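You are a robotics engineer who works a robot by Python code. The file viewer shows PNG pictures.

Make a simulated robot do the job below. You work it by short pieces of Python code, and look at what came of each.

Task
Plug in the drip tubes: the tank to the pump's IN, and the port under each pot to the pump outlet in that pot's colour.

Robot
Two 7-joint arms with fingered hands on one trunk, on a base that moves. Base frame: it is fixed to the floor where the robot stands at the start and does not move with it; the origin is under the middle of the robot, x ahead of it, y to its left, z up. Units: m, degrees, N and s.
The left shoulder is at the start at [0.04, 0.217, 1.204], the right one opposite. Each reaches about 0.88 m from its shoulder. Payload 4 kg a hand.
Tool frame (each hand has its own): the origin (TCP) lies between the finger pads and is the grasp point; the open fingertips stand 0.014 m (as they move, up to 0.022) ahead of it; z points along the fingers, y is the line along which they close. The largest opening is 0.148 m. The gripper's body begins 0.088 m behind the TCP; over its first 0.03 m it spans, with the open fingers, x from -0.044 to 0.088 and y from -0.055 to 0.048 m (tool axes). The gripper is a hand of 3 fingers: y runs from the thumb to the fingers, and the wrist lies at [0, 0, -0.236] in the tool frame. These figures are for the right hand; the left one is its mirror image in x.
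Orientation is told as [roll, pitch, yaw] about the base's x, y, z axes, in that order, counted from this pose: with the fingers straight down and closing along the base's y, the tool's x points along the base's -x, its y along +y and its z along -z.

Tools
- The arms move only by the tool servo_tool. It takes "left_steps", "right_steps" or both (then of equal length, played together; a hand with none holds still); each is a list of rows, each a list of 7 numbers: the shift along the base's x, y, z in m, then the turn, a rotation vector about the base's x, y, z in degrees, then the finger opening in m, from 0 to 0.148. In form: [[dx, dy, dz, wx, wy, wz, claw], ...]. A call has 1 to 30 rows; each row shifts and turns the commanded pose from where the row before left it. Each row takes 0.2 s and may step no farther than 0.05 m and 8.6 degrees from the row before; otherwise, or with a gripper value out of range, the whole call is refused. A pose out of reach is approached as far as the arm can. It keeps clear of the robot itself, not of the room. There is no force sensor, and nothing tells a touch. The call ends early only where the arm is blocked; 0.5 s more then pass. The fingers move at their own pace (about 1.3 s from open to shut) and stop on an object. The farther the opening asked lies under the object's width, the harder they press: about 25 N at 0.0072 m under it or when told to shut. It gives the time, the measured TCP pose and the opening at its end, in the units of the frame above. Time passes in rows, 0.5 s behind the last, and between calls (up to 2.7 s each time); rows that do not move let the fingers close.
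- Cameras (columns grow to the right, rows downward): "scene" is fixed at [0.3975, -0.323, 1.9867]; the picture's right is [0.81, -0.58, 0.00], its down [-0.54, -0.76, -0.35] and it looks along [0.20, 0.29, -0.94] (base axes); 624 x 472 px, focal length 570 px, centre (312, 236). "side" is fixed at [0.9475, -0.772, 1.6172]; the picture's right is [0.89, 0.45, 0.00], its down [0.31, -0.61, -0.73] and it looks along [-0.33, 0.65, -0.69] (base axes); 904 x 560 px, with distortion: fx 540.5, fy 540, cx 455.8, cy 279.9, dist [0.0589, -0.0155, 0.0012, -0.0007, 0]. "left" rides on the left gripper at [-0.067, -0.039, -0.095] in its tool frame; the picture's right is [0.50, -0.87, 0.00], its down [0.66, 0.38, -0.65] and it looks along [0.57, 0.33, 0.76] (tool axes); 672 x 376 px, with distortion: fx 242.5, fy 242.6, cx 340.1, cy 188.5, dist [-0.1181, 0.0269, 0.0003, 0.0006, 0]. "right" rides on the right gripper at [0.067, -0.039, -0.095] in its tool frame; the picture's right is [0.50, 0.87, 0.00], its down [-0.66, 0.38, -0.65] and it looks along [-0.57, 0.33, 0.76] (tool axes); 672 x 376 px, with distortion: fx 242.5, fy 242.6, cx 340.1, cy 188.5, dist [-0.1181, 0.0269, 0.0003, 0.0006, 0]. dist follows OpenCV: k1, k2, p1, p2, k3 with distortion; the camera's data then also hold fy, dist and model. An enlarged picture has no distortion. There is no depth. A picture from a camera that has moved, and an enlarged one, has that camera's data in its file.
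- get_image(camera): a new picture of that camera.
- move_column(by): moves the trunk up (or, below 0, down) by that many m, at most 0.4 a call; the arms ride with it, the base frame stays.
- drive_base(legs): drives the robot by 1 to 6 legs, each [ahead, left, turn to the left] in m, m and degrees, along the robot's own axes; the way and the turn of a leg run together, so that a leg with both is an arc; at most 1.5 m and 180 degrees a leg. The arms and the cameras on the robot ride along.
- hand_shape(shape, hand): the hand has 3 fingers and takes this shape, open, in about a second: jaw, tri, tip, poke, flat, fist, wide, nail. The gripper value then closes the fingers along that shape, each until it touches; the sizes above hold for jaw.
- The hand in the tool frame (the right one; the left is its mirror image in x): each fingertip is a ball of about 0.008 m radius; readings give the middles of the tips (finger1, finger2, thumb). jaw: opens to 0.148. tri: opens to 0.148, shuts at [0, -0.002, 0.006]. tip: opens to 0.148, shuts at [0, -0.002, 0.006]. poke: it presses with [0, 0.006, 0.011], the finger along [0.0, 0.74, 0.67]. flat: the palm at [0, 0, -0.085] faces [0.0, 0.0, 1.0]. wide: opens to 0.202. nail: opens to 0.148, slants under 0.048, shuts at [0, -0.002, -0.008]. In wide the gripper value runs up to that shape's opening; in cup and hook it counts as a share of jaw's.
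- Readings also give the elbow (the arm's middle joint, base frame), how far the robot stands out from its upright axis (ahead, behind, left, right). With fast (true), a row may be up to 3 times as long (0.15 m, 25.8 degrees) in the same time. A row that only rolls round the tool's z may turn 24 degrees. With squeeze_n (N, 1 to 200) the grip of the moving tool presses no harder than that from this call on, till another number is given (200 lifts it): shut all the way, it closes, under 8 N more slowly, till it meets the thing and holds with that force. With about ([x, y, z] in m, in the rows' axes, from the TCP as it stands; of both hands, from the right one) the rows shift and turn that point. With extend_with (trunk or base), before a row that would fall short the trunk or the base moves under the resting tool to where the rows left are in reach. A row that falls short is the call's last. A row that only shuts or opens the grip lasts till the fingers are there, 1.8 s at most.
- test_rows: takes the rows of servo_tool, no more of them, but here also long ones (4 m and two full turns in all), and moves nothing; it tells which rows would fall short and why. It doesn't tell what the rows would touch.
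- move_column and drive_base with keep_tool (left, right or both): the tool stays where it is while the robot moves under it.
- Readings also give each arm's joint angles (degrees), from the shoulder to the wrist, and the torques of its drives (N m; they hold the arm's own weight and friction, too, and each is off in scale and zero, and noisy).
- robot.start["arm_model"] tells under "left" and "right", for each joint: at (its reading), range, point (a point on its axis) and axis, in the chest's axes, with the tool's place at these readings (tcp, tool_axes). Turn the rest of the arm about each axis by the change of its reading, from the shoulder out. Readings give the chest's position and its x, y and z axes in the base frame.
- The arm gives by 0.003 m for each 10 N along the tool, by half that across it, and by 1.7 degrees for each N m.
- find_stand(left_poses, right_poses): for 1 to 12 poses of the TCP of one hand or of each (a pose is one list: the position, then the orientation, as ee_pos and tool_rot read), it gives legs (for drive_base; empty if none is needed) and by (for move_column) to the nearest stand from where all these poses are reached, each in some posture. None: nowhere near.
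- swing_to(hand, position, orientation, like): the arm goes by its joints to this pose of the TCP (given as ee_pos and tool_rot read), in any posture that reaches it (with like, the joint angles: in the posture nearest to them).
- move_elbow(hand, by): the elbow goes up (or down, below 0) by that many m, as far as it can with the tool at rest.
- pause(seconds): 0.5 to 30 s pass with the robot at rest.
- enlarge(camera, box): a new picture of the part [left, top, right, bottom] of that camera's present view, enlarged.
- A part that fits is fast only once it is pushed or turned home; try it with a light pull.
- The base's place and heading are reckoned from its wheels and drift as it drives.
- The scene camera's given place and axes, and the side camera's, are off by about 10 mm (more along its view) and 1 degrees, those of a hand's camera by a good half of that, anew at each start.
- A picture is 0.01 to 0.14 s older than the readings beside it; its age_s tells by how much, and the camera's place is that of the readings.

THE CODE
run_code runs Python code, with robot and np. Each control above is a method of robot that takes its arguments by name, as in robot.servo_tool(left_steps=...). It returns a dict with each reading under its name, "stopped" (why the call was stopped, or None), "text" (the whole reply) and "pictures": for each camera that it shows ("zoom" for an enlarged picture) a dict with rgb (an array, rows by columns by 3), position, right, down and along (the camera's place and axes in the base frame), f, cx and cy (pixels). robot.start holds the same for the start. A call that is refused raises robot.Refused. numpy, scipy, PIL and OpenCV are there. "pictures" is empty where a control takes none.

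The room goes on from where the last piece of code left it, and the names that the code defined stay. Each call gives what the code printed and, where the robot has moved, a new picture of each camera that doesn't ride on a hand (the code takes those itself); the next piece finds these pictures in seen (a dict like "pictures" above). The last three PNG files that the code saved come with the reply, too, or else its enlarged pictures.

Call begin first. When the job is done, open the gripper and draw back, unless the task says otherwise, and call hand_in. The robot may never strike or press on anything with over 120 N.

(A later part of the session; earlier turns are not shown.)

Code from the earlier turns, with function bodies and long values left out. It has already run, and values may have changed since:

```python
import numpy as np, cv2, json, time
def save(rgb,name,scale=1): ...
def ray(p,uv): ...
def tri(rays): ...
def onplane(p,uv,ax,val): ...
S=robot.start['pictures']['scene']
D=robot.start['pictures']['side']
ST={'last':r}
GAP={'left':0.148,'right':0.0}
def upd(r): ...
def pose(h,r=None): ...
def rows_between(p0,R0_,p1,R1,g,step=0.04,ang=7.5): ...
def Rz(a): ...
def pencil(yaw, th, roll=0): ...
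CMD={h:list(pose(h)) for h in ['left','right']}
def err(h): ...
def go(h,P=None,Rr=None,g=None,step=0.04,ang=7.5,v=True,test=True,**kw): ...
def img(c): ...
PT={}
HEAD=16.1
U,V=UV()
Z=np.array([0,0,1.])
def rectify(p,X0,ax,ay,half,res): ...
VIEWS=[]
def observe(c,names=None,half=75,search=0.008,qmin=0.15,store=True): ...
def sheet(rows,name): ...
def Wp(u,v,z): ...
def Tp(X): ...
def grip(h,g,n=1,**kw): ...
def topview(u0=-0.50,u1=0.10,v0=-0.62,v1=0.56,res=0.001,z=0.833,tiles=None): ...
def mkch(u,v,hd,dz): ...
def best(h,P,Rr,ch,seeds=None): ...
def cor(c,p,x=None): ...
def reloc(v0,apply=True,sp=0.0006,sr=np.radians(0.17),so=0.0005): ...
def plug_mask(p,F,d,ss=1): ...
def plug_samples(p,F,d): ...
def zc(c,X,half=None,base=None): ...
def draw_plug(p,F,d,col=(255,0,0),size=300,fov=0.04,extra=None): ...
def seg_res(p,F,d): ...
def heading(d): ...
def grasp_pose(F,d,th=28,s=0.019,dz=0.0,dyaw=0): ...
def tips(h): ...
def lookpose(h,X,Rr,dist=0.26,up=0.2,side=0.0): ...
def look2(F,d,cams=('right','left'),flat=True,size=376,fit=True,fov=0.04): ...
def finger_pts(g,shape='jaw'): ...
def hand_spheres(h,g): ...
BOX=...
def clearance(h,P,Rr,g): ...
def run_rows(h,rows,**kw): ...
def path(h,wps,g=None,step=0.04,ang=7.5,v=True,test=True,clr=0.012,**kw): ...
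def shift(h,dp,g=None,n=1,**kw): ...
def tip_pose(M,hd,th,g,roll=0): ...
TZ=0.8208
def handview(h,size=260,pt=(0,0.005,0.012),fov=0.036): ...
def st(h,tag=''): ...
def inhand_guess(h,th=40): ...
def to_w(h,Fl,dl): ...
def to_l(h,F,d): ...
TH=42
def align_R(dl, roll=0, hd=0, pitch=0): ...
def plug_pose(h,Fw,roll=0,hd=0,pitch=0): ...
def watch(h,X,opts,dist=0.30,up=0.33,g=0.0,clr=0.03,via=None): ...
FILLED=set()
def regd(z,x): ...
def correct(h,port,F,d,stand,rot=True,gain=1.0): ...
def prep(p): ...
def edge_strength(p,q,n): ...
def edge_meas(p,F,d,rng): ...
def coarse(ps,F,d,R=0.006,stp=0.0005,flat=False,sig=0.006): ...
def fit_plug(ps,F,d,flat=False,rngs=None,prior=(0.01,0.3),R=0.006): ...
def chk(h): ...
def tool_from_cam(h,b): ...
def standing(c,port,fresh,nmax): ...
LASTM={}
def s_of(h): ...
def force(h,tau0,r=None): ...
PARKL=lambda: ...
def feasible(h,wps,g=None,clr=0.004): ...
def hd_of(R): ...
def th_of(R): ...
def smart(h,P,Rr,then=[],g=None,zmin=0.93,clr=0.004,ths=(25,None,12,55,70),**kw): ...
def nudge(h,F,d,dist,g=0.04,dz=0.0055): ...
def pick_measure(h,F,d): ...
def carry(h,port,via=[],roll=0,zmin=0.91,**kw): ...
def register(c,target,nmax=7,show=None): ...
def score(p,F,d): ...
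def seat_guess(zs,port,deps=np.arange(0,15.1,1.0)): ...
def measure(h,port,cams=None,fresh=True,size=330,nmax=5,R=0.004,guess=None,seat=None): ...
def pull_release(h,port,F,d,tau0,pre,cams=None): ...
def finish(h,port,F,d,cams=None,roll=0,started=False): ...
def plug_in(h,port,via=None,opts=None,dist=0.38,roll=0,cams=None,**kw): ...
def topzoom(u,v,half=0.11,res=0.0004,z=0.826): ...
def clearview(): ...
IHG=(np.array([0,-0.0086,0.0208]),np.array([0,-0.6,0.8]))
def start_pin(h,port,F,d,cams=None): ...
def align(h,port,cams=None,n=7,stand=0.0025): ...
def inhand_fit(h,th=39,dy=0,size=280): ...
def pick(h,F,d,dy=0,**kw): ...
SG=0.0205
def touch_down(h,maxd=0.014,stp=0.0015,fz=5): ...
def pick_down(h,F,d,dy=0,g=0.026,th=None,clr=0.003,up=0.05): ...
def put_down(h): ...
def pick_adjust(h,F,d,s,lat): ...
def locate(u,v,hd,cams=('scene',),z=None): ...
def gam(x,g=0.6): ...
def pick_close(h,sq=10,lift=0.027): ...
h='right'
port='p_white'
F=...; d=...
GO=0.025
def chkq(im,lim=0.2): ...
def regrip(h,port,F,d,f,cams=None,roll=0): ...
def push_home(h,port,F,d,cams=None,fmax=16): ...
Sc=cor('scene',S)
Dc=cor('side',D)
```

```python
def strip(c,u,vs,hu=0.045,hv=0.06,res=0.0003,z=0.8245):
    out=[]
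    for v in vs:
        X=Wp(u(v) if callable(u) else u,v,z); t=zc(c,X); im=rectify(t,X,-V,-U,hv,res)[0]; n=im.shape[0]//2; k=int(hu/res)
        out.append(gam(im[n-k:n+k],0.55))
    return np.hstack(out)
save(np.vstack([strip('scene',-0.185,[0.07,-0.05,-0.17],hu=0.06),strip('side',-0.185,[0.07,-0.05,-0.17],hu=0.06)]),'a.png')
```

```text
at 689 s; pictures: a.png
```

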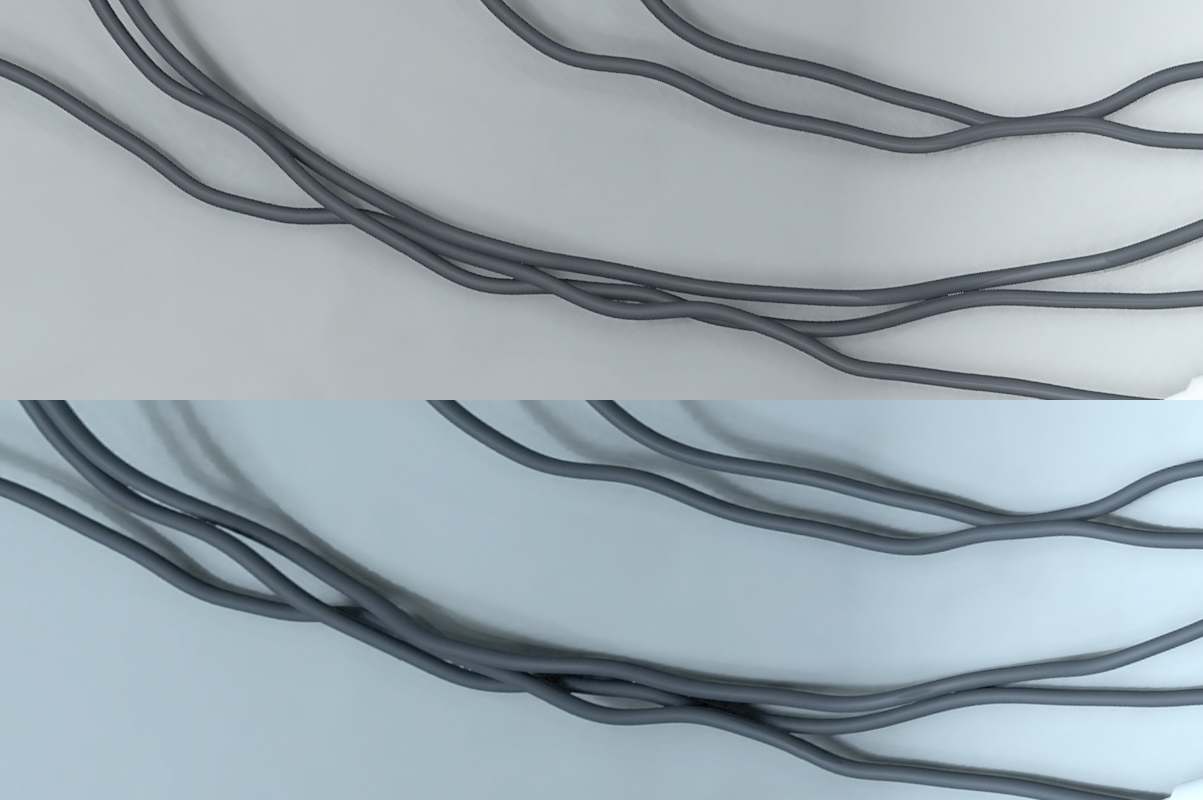

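```python
F,d,im=locate(-0.266,0.352,90)
smart('right',Wp(-0.14,-0.05,1.02),pencil(HEAD+15,25),v=False,ths=(None,25))
g=0.010; P,Rr=tip_pose(np.r_[(F-0.043*d)[:2],TZ+0.0105],heading(d)-4,42,g); Pe=P+0.125*V+0.018*U
smart('right',P+0.05*Z,Rr,then=[(P,Rr),(Pe,Rr)],g=g,clr=0.001)
e=err('right')[0]/1000; e[2]=0
go('right',P-0.7*e,Rr,clr=0.001,step=0.012); st('right'); a=handview('right',330)
go('right',Pe-0.7*e,Rr,clr=0.001,step=0.012); st('right'); b=handview('right',330)
shift('right',-0.008*V,g=0.02); shift('right',0.06*Z,n=3); save(np.hstack([a,b]),'a.png')
```

```text
plug [-0.2636  0.3528  0.828 ] hd 89.5 [0.44]
right at [-0.2647  0.313   0.8883] err [-1.7  3.  -1.8] [ 0.  -0.5 -0.3] q [ 105   12 -134  103   10    1  -94]
right at [-0.2655  0.3113  0.8384] err [-3.1  3.3 -1.7] [ 0.  -0.5 -0.4] q [  97   12 -133  100    7    0  -96]
 gap 0.01 [[10.9, 4.9, 4.8], [-10.4, 5.6, 6.0], [-0.2, -13.3, 5.8]] z [0.8316 0.8301 0.8444] err [-3.1  3.3 -1.7]
right at [-0.2452  0.4339  0.8375] err [-0.2  1.6 -2.6] [-0.1 -0.4 -0.2] q [  96   -8 -134   80    9    5  -89]
 gap 0.0097 [[10.9, 7.4, 5.0], [-10.4, 5.6, 6.0], [-0.2, -13.3, 5.8]] z [0.8287 0.8292 0.8435] err [-0.2  1.6 -2.6]
at 702 s; pictures: scene, side, a.png
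```

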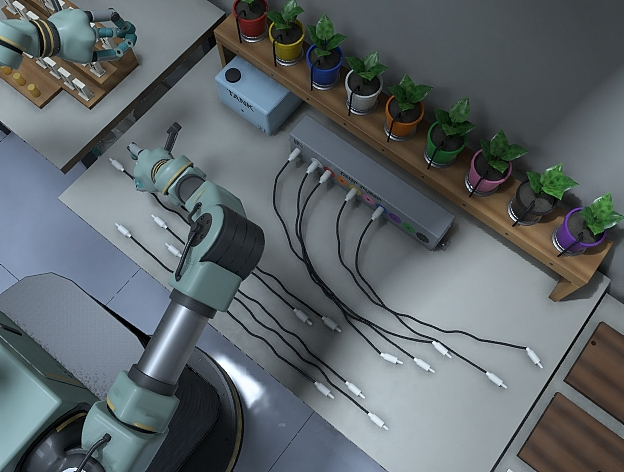

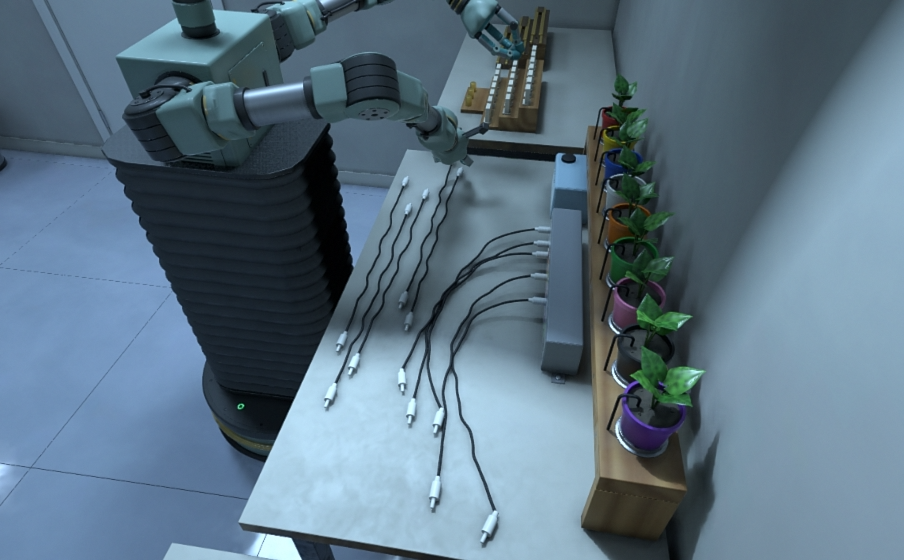

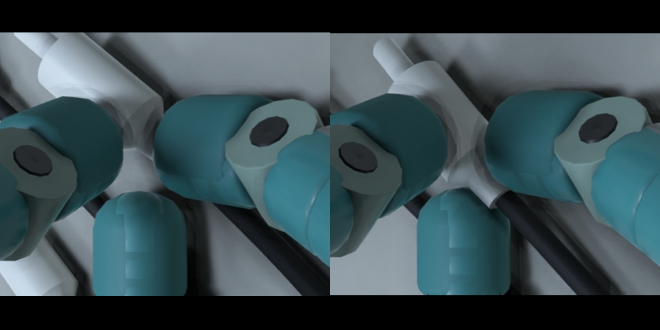

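```python
p,R=CMD['right']; go('right',p+0.08*Z-0.1*V,None,v=False); clearview(); save(topview(u0=-0.45,u1=0.03,v1=0.6),'a.png')
```

```text
at 709 s; pictures: scene, side, a.png
```

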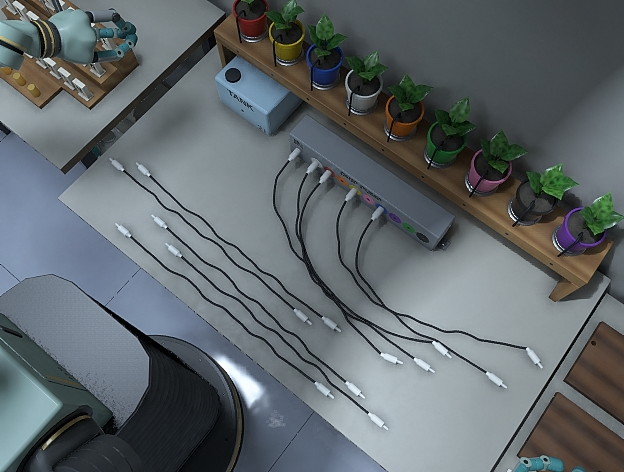

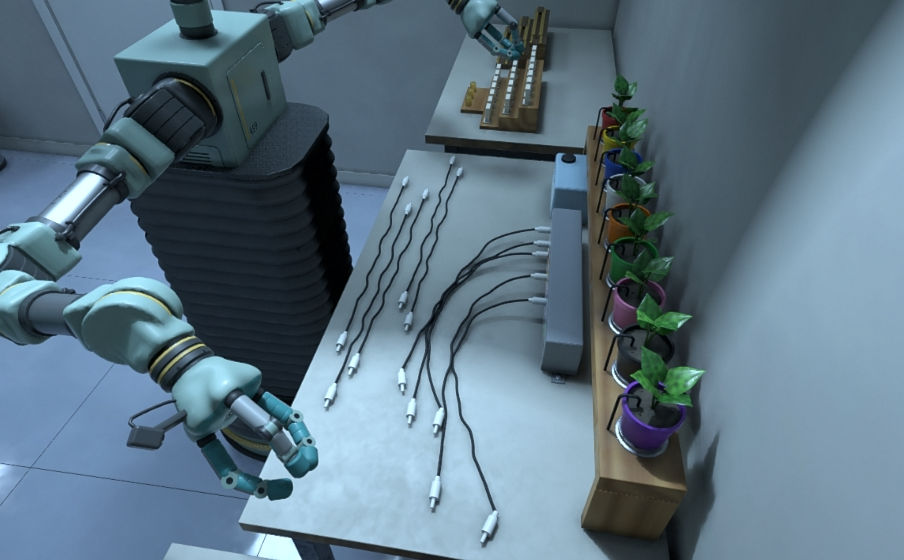

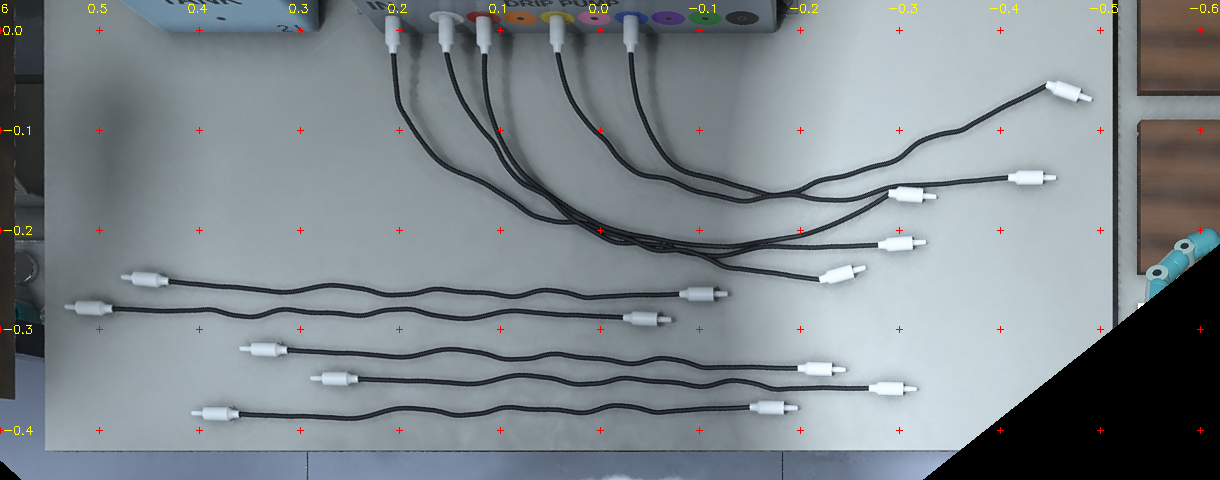

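```python
go('left',Wp(-0.2,0.48,1.12),pencil(HEAD-15,35,0),v=False)
smart('right',Wp(-0.36,-0.50,1.12),pencil(HEAD-50,35),ths=(None,25))
save(img('right')['rgb'],'a.png',1.3)
for cfg in [(-0.68,-0.11,0,-0.05),(-0.68,-0.11,0,-0.08),(-0.68,-0.15,0,-0.05)]:
    ch=mkch(*cfg); o=[]
    for nm,P,Rr in [('R5',Wp(-0.246,-0.235,0.84),pencil(HEAD-76,42)),('R3',Wp(-0.165,-0.30,0.84),pencil(HEAD-90,42)),('R2',Wp(-0.147,-0.42,0.84),pencil(HEAD-90,42)),('R1',Wp(-0.058,-0.46,0.84),pencil(HEAD-100,42)),('tank',PT['tank']-0.02*U,pencil(HEAD,38)),('red',PT['s_red']-0.02*U,pencil(HEAD,38)),('white',PT['s_white']-0.02*U,pencil(HEAD,38))]:
        b=best('left',P,Rr,ch); o.append((nm,b and b[1].round(0).astype(int).tolist()))
    print(cfg,o)
```

```text
right at [-0.3608 -0.4947  1.1193] err [-2.2  4.9 -0.7] [-0.3 -0.1 -0.2] q [ 130  103 -102  116   80 -107  -93]
(-0.68, -0.11, 0, -0.05) [('R5', [82, 18, -111, 110, 51, -33, -129]), ('R3', [88, 2, -119, 74, -44, 24, -63]), ('R2', [79, -18, -110, 39, -52, 42, -69]), ('R1', None), ('tank', [75, 64, -96, 82, 55, -28, -125]), ('red', [101, 52, -128, 55, -64, 22, -15]), ('white', [81, 39, -85, 88, 58, -68, -99])]
(-0.68, -0.11, 0, -0.08) [('R5', [85, 19, -108, 113, 57, -36, -131]), ('R3', [93, 2, -122, 77, -38, 23, -64]), ('R2', [84, -17, -113, 44, -48, 40, -66]), ('R1', None), ('tank', [77, 65, -94, 85, 60, -33, -128]), ('red', [105, 53, -128, 56, -67, 26, -14]), ('white', [88, 39, -91, 88, 62, -67, -98])]
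(-0.68, -0.15, 0, -0.05) [('R5', [84, 24, -114, 114, 49, -29, -130]), ('R3', [88, 9, -118, 79, -48, 25, -63]), ('R2', [83, -11, -114, 52, -48, 35, -66]), ('R1', None), ('tank', [80, 64, -105, 75, 66, -20, -139]), ('red', [94, 52, -116, 43, -57, 31, -35]), ('white', [81, 43, -85, 87, 59, -63, -104])]
at 713 s; pictures: scene, side, a.png
```

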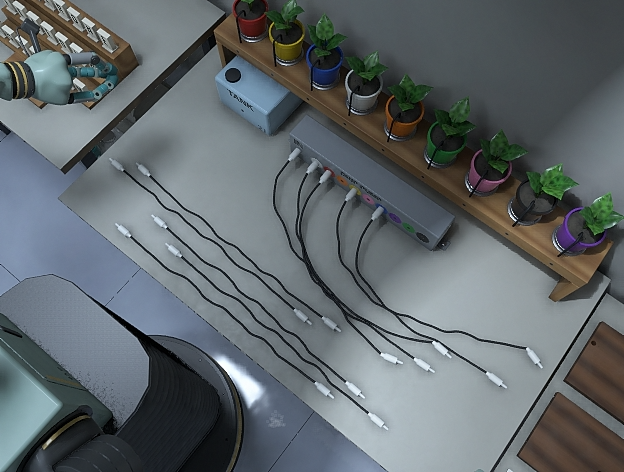

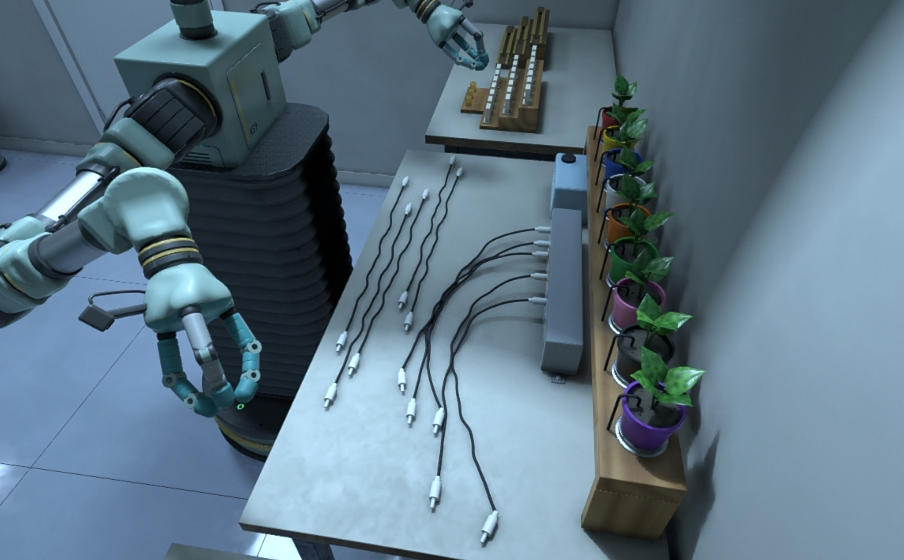

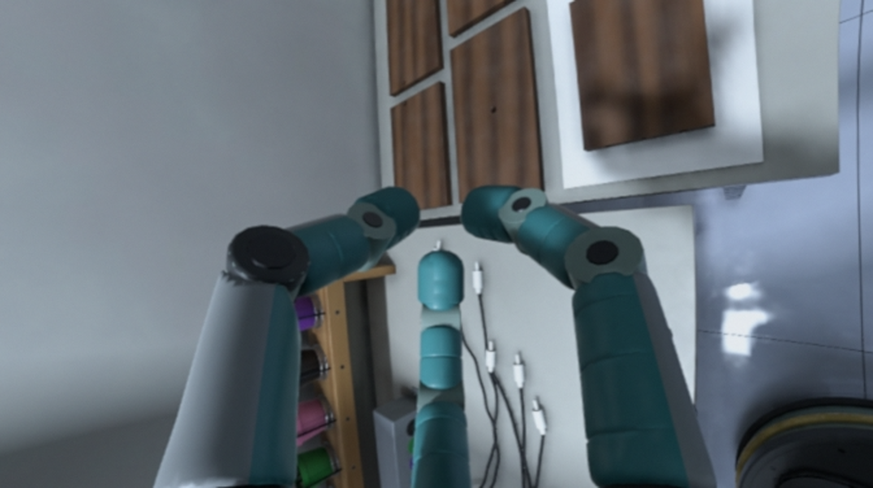

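```python
b=cor('right',img('right')); print(Tp(onplane(b,np.array([838,172])/1.3,2,0.82)),Tp(onplane(b,np.array([695,205])/1.3,2,0.82)))
BOX['table3']=([-0.66,-1.8,0.5],[0.3,-0.52,0.87]); BOX['table2']=([-0.42,0.58,0.5],[0.3,1.5,0.98])
def base_now():
    x,y,hd=ST['last']['robot x, y, heading']; return Tp([x,y,0])[:2],hd-HEAD
def drive_to(u,v,hd=0):
    (u0,v0),h0=base_now(); Rb=Rz(-h0)[:2,:2]; legs=[]
    steps=[np.array([0,v-v0]),np.array([u-u0,0])]
    if u<u0: steps=steps[::-1]
    for s in steps:
        if np.linalg.norm(s)>0.004: q=Rb@s; legs.append([float(q[0]),float(q[1]),0.0])
    if abs(hd-h0)>1.5: legs.append([0,0,float(hd-h0)])
    r=upd(robot.drive_base(legs=legs))
    for h in CMD: CMD[h]=list(pose(h))
    print('base',base_now(),r.get('stopped'))
print(base_now()); drive_to(-0.686,-0.15)
```

```text
[-0.5164 -0.5313  0.82  ] [-0.4199 -0.5149  0.82  ]
(array([-0.7371,  0.2007]), np.float64(0.4553818297764245))
base (array([-0.6867, -0.1455]), np.float64(0.2553818297764252)) None
at 717 s; pictures: scene, side
```

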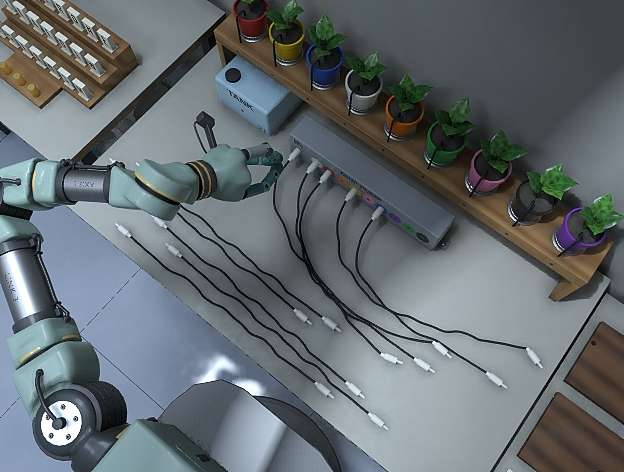

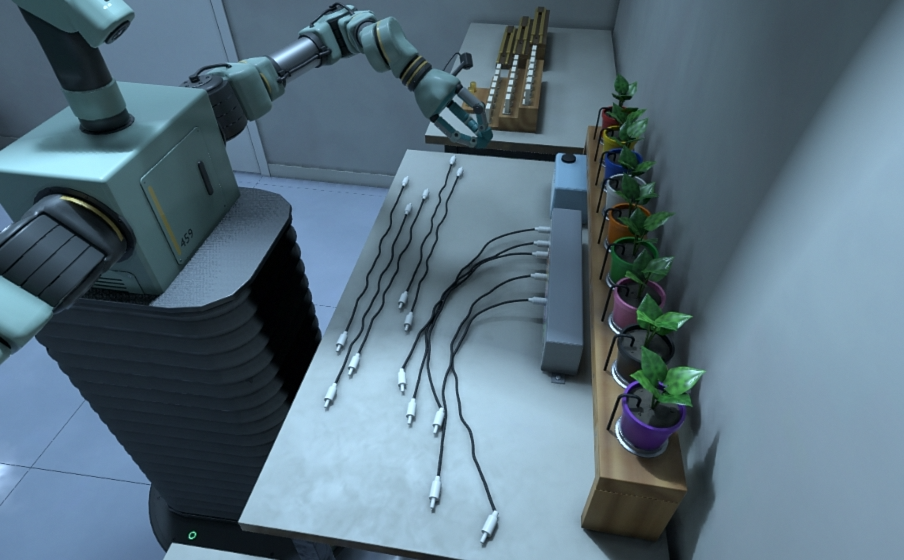

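```python
def relocalize(h,poses,search=0.015):
    v0=len(VIEWS); pats=[]; nm=[k for k in PT if k not in FILLED]
    for P,Rr in poses:
        smart(h,P,Rr,g=0.148,clr=0.03,ths=(None,25),v=False); pats.append([cv2.resize(x,(70,70),interpolation=cv2.INTER_AREA) for x in observe(h,nm,search=search)[0]])
    sheet([p for p in pats if p],'a.png'); reloc(v0)
relocalize('left',[(Wp(-0.12,0.2,1.04),pencil(HEAD+5,15,45)),(Wp(-0.12,-0.08,1.02),pencil(HEAD-15,18,35))])
```

```text
reloc mm [-1.2  4.5  0.6] deg -0.32 n 19 outl 0 med 0.00018 sd [0.5 0.6 1.9 0.4]
[[-0.44  0.65 -0.29 -0.1   0.04 -0.11]
 [ 0.44 -0.65 -0.59 -0.31 -0.01  0.04]]
at 722 s; pictures: scene, side, a.png
```

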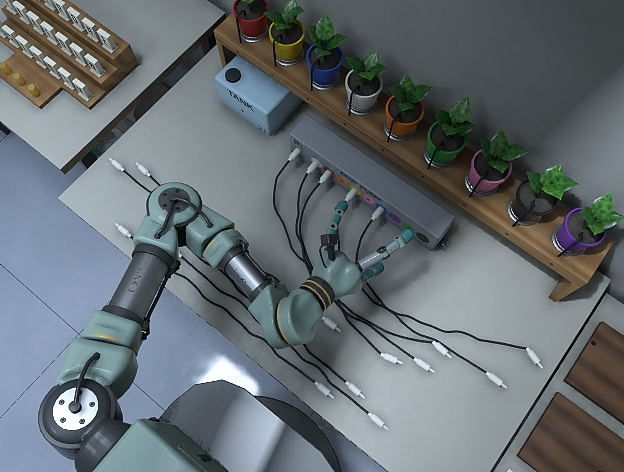

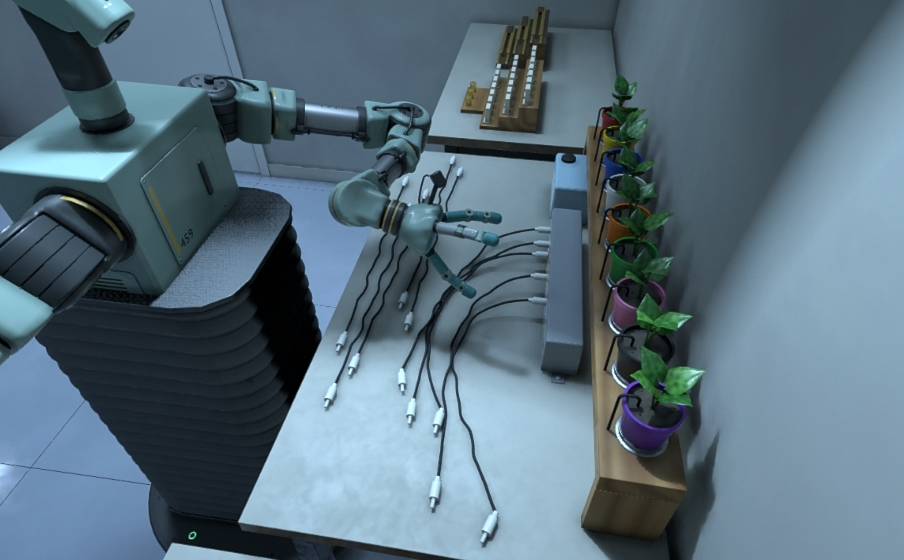

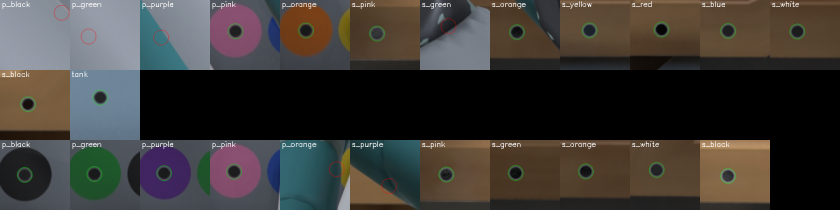

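```python
import inspect
im=topview(-0.45,0.12,-0.56,0.58); save(im,'a.png')
r=robot.get_image(camera='side'); save(r['pictures']['side']['rgb'],'b.png')
st('left'); st('right')
```

```text
gap 0.147 [[-71.0, 40.4, 5.5], [71.2, 40.3, 6.0], [0.5, -82.7, 6.4]] z [1.0264 0.945  1.0813] err [ 0.3  0.9 -1.3]
 gap 0.0196 [[15.1, 8.7, 6.7], [-15.6, 8.7, 6.3], [0.4, -18.0, 6.4]] z [1.1059 1.106  1.1279] err [ 1.9  0.  -2. ]
at 722 s; pictures: a.png, b.png
```

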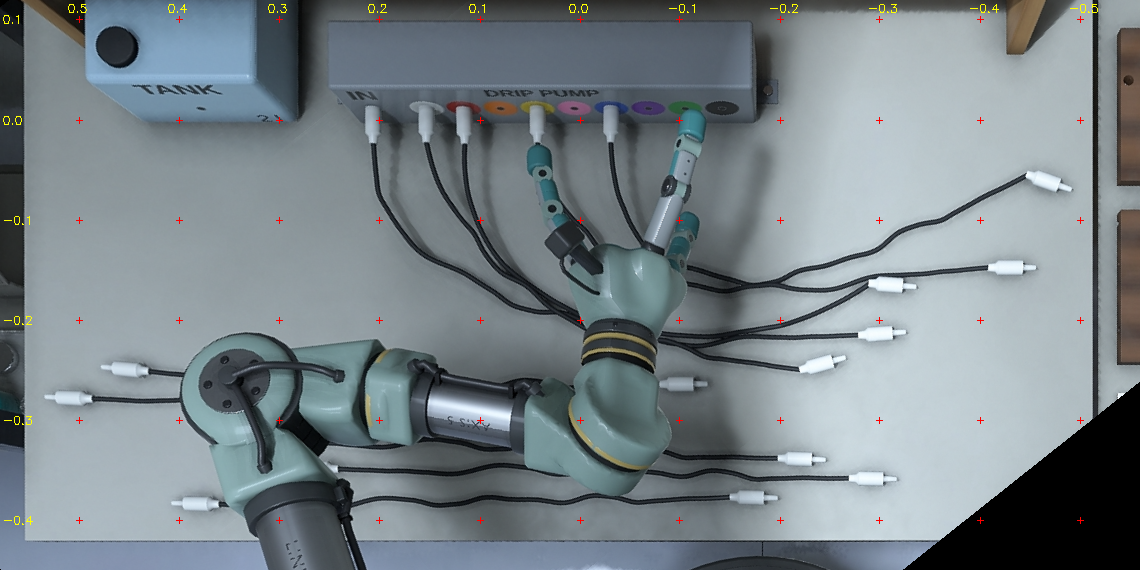

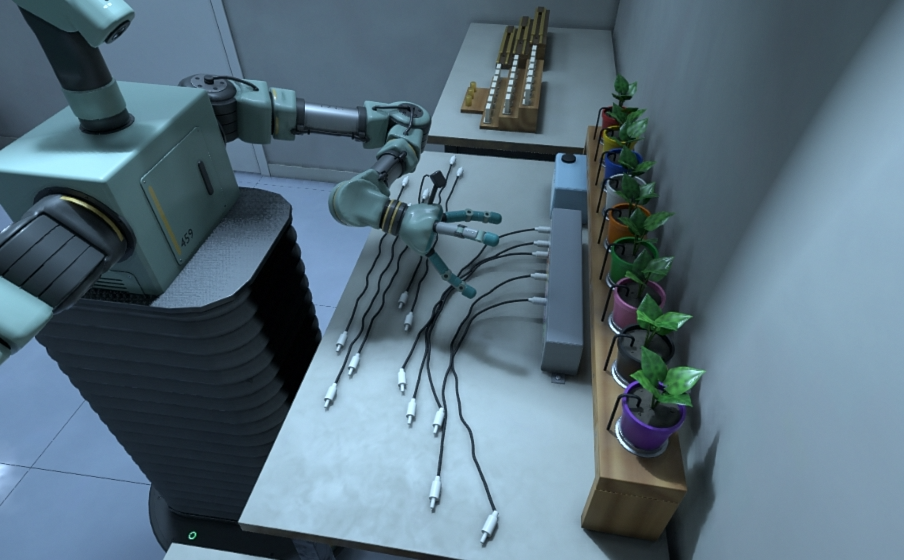

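```python
F,d,im=locate(-0.242,-0.253,-76)
print(TH,SG,GO,IHG)
for dy in (0,10,20):
    P,Rr=tip_pose(np.r_[(F-SG*d)[:2],TZ+0.008],heading(d)+dy,TH,0.026)
    print(dy,Tp(P),best('left',P,Rr,mkch(-0.686,-0.148,0,-0.05)))
print(ST['last']['left_joint angles'] if 'left_joint angles' in ST['last'] else [k for k in ST['last']])
save(im,'a.png')
```

```text
plug [-0.2395 -0.2522  0.828 ] hd -74.1 [0.56]
42 0.0205 0.025 (array([ 0.    , -0.0086,  0.0208]), array([ 0. , -0.6,  0.8]))
0 [-0.2444 -0.2349  0.8406] (np.float64(30.788096989674514), array([  83.128 ,   24.0745, -112.3874,  113.2119,   49.3947,  -31.3792, -129.5485]), array([0.4272, 0.1277, 1.1024]))
10 [-0.244  -0.2348  0.8406] (np.float64(26.11564806005576), array([  85.6831,   21.1751, -117.0247,  117.8844,   33.7968,  -42.0954,  -99.0663]), array([0.4387, 0.1137, 1.1151]))
20 [-0.2436 -0.2346  0.8406] (np.float64(22.721929971222224), array([  76.3844,   21.5778, -106.6959,  121.2781,   39.2054,  -61.8834,  -93.7672]), array([0.4293, 0.1116, 1.0642]))
[75.4, 28.6, -90.6, 130.3, 40.5, -120.0, -85.9]
at 722 s; pictures: a.png
```

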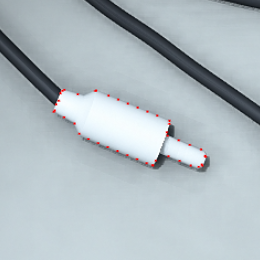

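```python
h='left'
F,d,s,lat,im=pick_down(h,F,d,0)
st(h)
hv=handview(h)
save(im,'a.png')
print(ST['last']['left_joint angles'])
```

```text
left at [-0.2442 -0.2335  0.8472] err [1.2 1.5 0.6] [-0.2  0.3  0.1] q [  86   25 -115  115   46  -29 -126]
touch [(0.8316, 0.2), (0.8294, 0.8), (0.8287, -1.2), (0.8283, -4.8), (0.8286, -7.6)]
s 21.0 lat 2.6 dyaw 2.3 q [0.46] tipz [0.828  0.8292]
 gap 0.0274 [[-17.4, 9.1, 5.8], [17.6, 9.0, 4.5], [0.4, -20.7, 5.9]] z [0.828  0.8292 0.8503] err [ 0.8 -0.2  1.7]
[84.4, 24.4, -115.5, 113.7, 44.6, -28.5, -126.5]
at 730 s; pictures: scene, side, a.png
```

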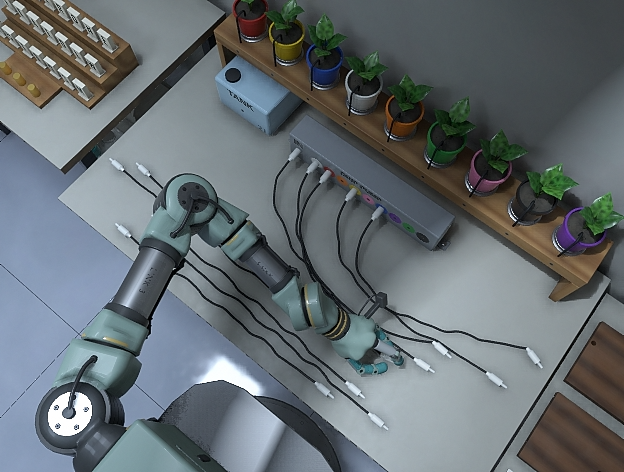

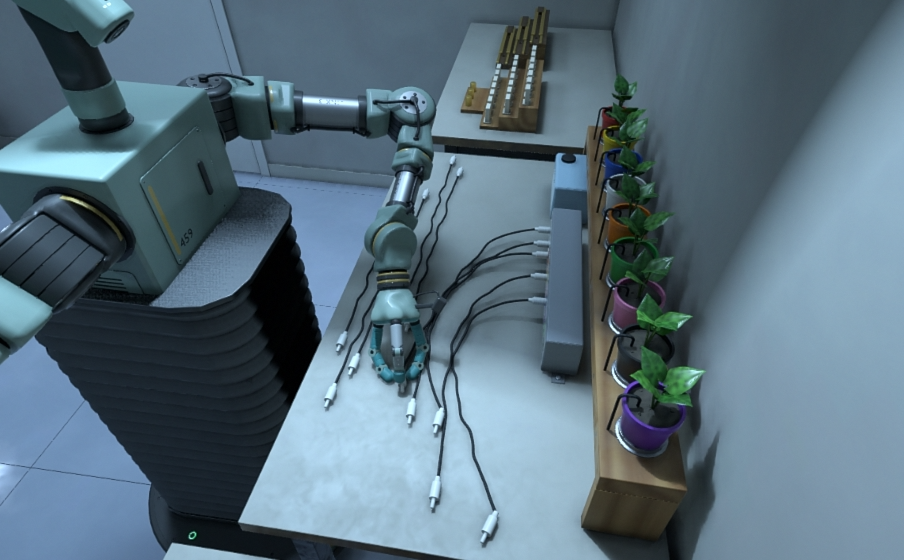

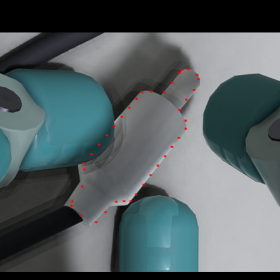

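```python
b=img('left'); save(b['rgb'],'a.png')
z=zc('side',F,60); save(z['rgb'],'b.png')
```

```text
at 730 s; pictures: a.png, b.png
```

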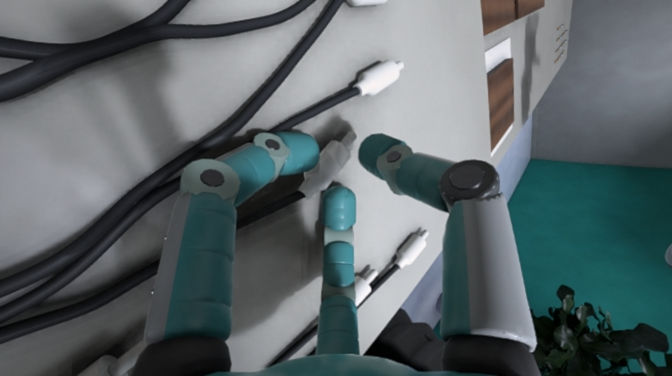

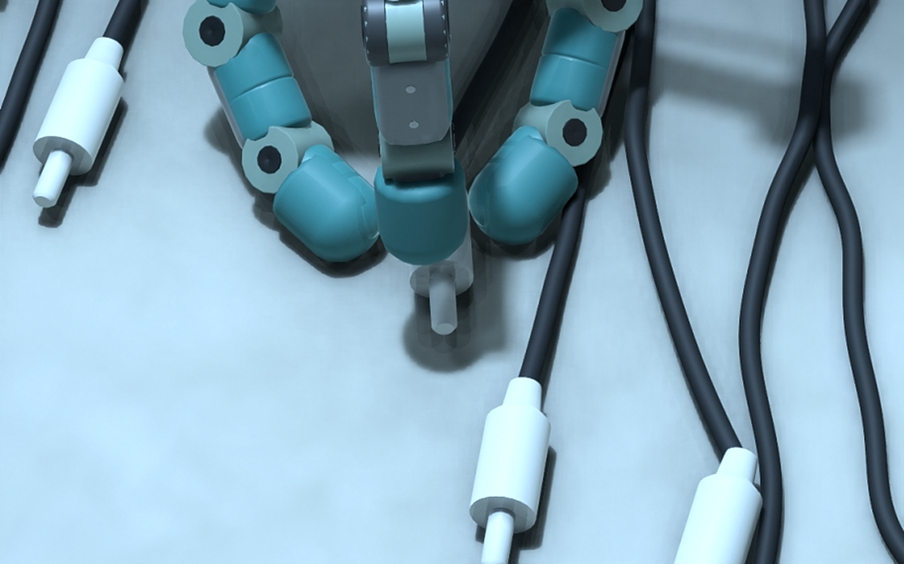

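```python
pick_close(h); im,q=inhand_fit(h,39,0)
z=zc('side',F+0.02*Z,60); save(np.hstack([cv2.resize(z['rgb'],(452,280)),im]),'a.png')
```

```text
0.02 gap 0.0219 [[-13.0, 4.9, 3.0], [12.1, 4.3, 2.7], [0.5, -10.5, 1.3]] z [0.8284 0.8292 0.841 ] err [-0.5  0.6 -1.4]
0.013 gap 0.0199 [[-12.8, 3.6, 2.4], [13.2, 3.5, 3.1], [0.5, -10.5, 1.3]] z [0.8295 0.8292 0.8407] err [-0.5  0.8 -0.7]
up gap 0.0199 [[-11.9, 3.0, 4.1], [11.7, 4.1, 3.8], [-0.4, -9.8, 2.0]] z [0.8554 0.855  0.8664] err [-0.3 -0.2 -1. ]
inhand [-2.3 -8.  15. ] yaw -0.6 th 40.4 [0.44] s [15.4 16.6  8.8]
at 734 s; pictures: scene, side, a.png
```

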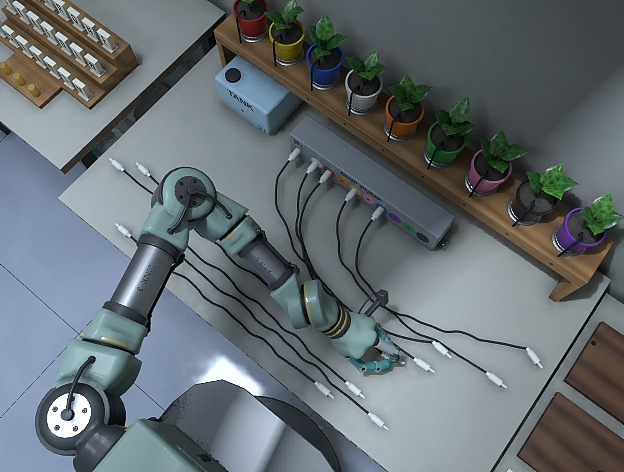

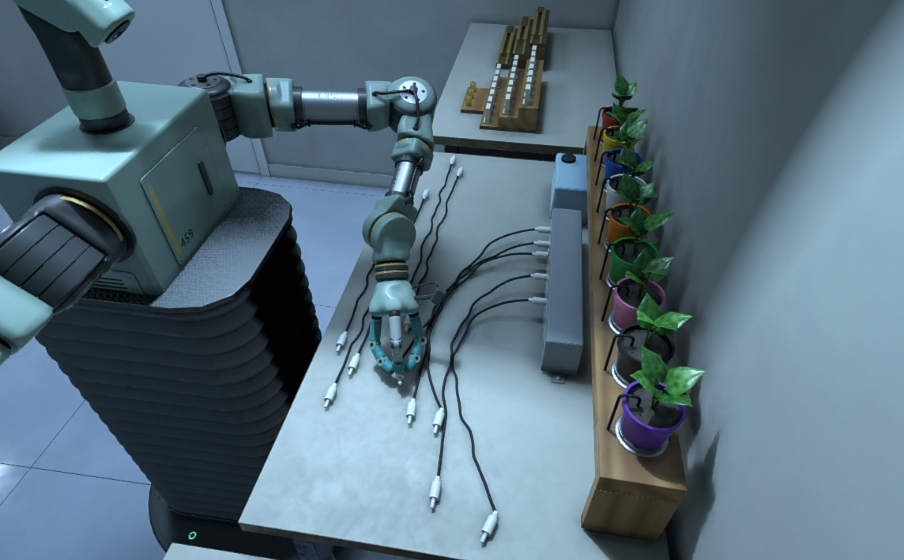

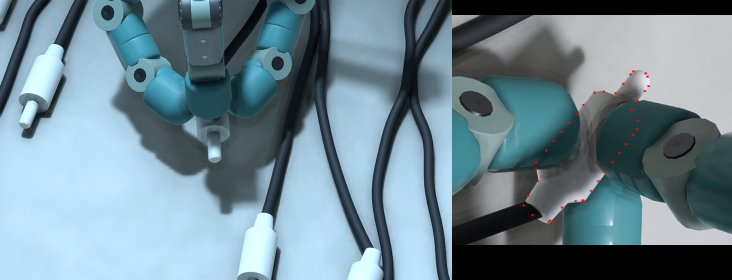

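```python
F,d=put_down(h)
shift(h,0.06*Z,n=2)
Rr=pencil(HEAD-40,60,0); P=Wp(-0.16,0.42,1.02)
print(best('left',P,Rr,mkch(-0.686,-0.148,0,-0.05)))
for X in [Wp(-0.115,0.145,0.835),Wp(-0.14,0.4,0.835)]:
    for hd,th in [(-40,80),(0,80),(-80,80),(30,80)]:
        print(hd,th,best('left',X,pencil(HEAD+hd,th),mkch(-0.686,-0.148,0,-0.05))[:2])
smart(h,P,Rr,g=0.026,clr=0.02,ths=(None,25,55,70))
im=topview(-0.35,0.05,-0.36,0.3,res=0.0006); save(im,'a.png')
```

```text
None
-40 80 (np.float64(17.997394078559694), array([  69.8086,   46.2057,  -72.8258,   84.7807,  106.4803,  -97.4544, -154.0026]))
0 80 (np.float64(55.13374352363857), array([  77.297 ,   46.0873,  -85.9528,   88.8663,  102.1929,  -92.7311, -108.4101]))
-80 80 (np.float64(32.32648287785848), array([  93.6923,   42.7488, -114.6735,   76.4169,  -93.9376,   74.2213,  -72.6126]))
30 80 (np.float64(55.91844009437932), array([ 80.0207,  43.4677, -90.2088,  88.0816, 102.5604, -96.4101, -74.2979]))
Traceback (most recent call last):
  File "code105", line 7, in <module>
    print(hd,th,best('left',X,pencil(HEAD+hd,th),mkch(-0.686,-0.148,0,-0.05))[:2])
                ~~~~~~~~~~~~~~~~~~~~~~~~~~~~~~~~~~~~~~~~~~~~~~~~~~~~~~~~~~~~~^^^^
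TypeError: 'NoneType' object is not subscriptable
at 739 s; pictures: scene, side
```

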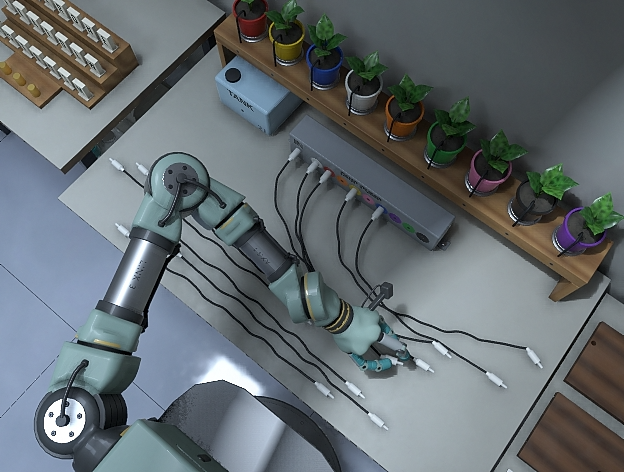

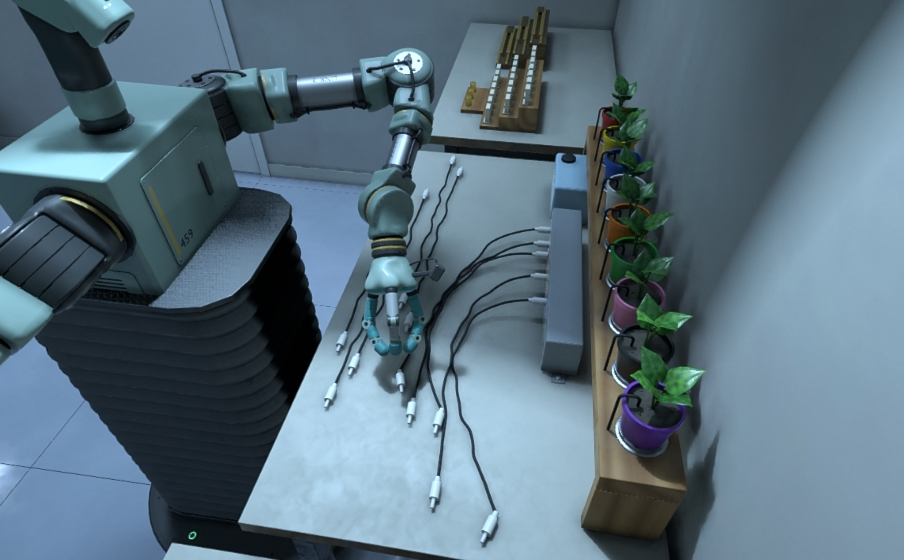

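```python
ch=mkch(-0.686,-0.148,0,-0.05)
def bm(h,P,R,ch_=None):
    b=best(h,P,R,ch_ or ch); return None if b is None else (round(float(b[0])),b[1].round(0).astype(int).tolist())
for hd,th in [(0,80),(30,80),(30,65),(60,65),(0,60),(30,50),(0,45)]:
    print(hd,th,[bm('left',X,pencil(HEAD+hd,th)) for X in [Wp(-0.115,0.145,0.835),Wp(-0.13,0.3,0.835),Wp(-0.14,0.4,0.835)]])
print(BOX)
```

```text
0 80 [(55, [77, 46, -86, 89, 102, -93, -108]), (39, [71, 59, -75, 79, 105, -92, -133]), (21, [67, 61, -68, 64, 107, -92, -151])]
30 80 [(56, [80, 43, -90, 88, 103, -96, -74]), (62, [71, 57, -76, 80, 102, -97, -97]), (55, [69, 61, -72, 67, 103, -93, -117])]
30 65 [(43, [78, 45, -92, 101, 84, -97, -60]), (48, [74, 62, -87, 96, 82, -83, -86]), (59, [72, 69, -85, 85, 85, -73, -106])]
60 65 [(48, [83, 37, -99, 92, 96, -108, -27]), (54, [78, 55, -92, 90, 89, -99, -49]), (63, [65, 61, -71, 81, 84, -97, -69])]
0 60 [(37, [74, 54, -89, 107, 72, -76, -97]), (45, [77, 70, -95, 97, 80, -57, -127]), (18, [66, 74, -80, 83, 94, -55, -154])]
30 50 [(34, [73, 45, -94, 110, 67, -104, -46]), (38, [68, 65, -88, 106, 58, -81, -71]), (47, [67, 73, -87, 97, 58, -64, -89])]
0 45 [(29, [69, 58, -92, 115, 45, -70, -84]), (40, [74, 74, -99, 104, 47, -40, -109]), (31, [82, 79, -110, 91, 68, -23, -141])]
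{'pump': ([0, -0.177, 0.8], [0.07, 0.228, 0.906]), 'tank': ([0, 0.285, 0.8], [0.12, 0.445, 0.93]), 'shelf': ([0.07, -0.44, 0.94], [0.2, 0.49, 0.973]), 'pots': ([0.08, -0.43, 0.97], [0.2, 0.48, 1.07]), 'leaves': ([0.075, -0.45, 1.05], [0.22, 0.5, 1.16]), 'wall': ([0.21, -2, 0], [0.5, 2, 3]), 'table2': ([-0.42, 0.58, 0.5], [0.3, 1.5, 0.98]), 'table3': ([-0.66, -1.8, 0.5], [0.3, -0.52, 0.87]), 'legR': ([0.07, -0.44, 0.8], [0.2, -0.42, 0.95]), 'legL': ([0.07, 0.47, 0.8], [0.2, 0.49, 0.95]), 'table': ([-0.42, -0.51, 0.5], [0.3, 0.555, 0.821])}
at 739 s; pictures: none, as the robot has not moved
```

```python
Rd=pencil(HEAD+15,70)
P0,_=tip_pose(Wp(-0.125,0.128,TZ+0.0095),HEAD+15,70,0.0)
print(Tp(P0),clearance(h,P0,Rd,0.0))
smart(h,P0+0.10*Z,Rd,then=[(P0,Rd)],g=0.0,clr=0.0005,ths=(None,55,70,25),zmin=0.92)
im=topview(-0.35,0.05,-0.36,0.3,res=0.0006); save(im,'a.png')
save(img('left')['rgb'],'b.png')
z=zc('side',Wp(-0.19,0.0,0.825),110); save(z['rgb'],'c.png')
```

```text
[-0.1234  0.1284  0.8373] (np.float64(0.0012999999999999748), 'table', 8)
left at [-0.1222  0.1291  0.935 ] err [ 0.9  0.9 -2.3] [-0.3  0.1  0.2] q [ 112   44 -123  104  102  -74  -83]
at 745 s; pictures: scene, side, a.png, b.png, c.png
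```

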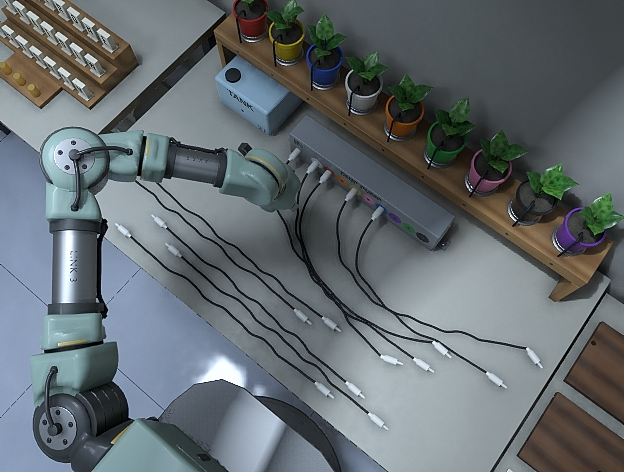

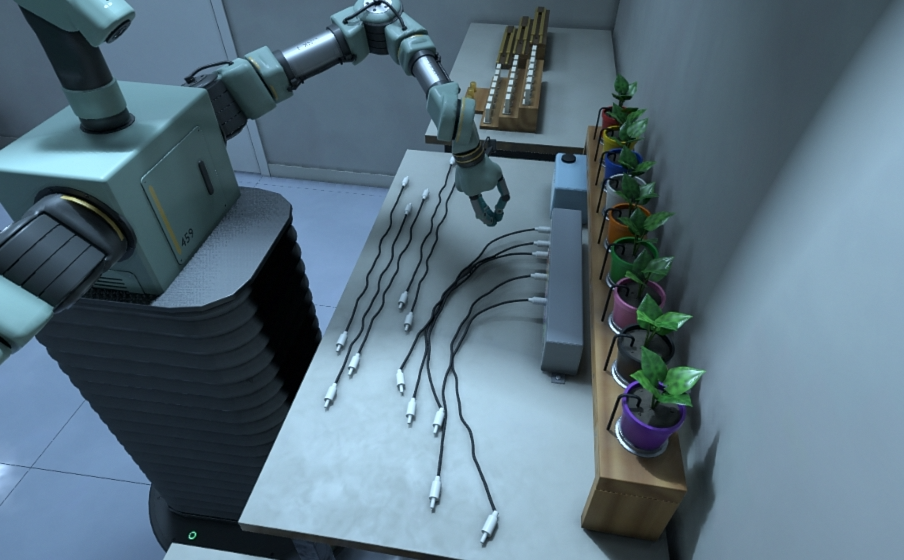

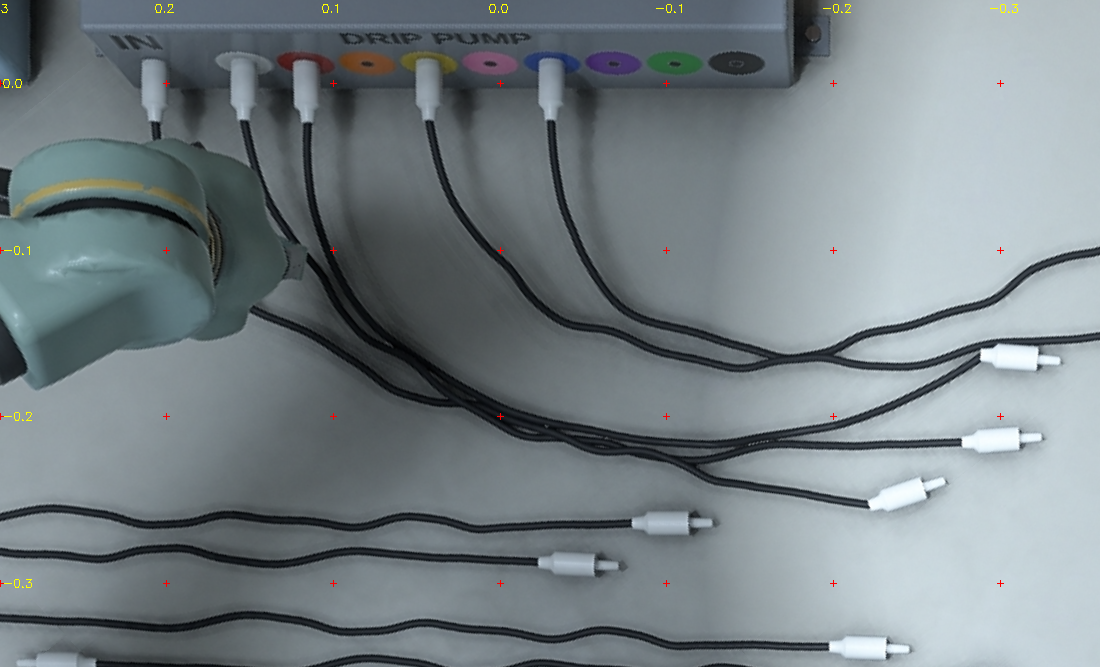

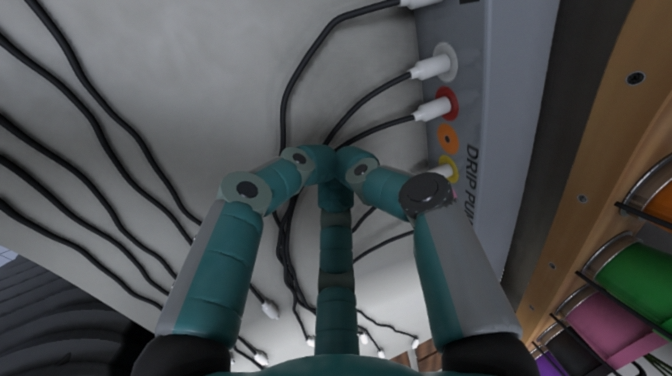

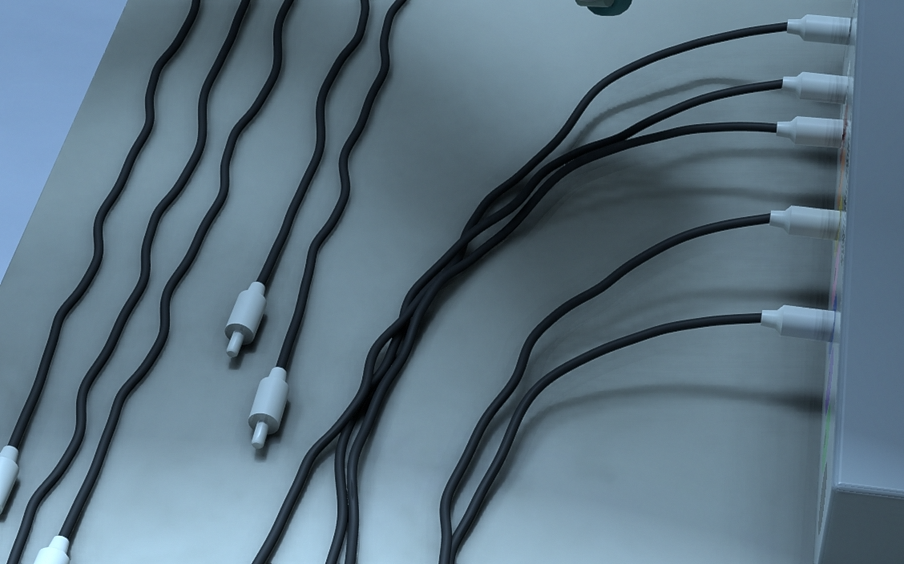

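```python
def bright(a,g=0.55): return (255*(a/255.)**g).astype(np.uint8)
z=zc('side',Wp(-0.19,0.02,0.828),45); save(bright(z['rgb']),'a.png')
z=zc('side',Wp(-0.215,-0.07,0.828),45); save(bright(z['rgb']),'b.png')
z=zc('scene',Wp(-0.2,-0.02,0.828),55); save(bright(z['rgb']),'c.png')
```

```text
at 748 s; pictures: a.png, b.png, c.png
```

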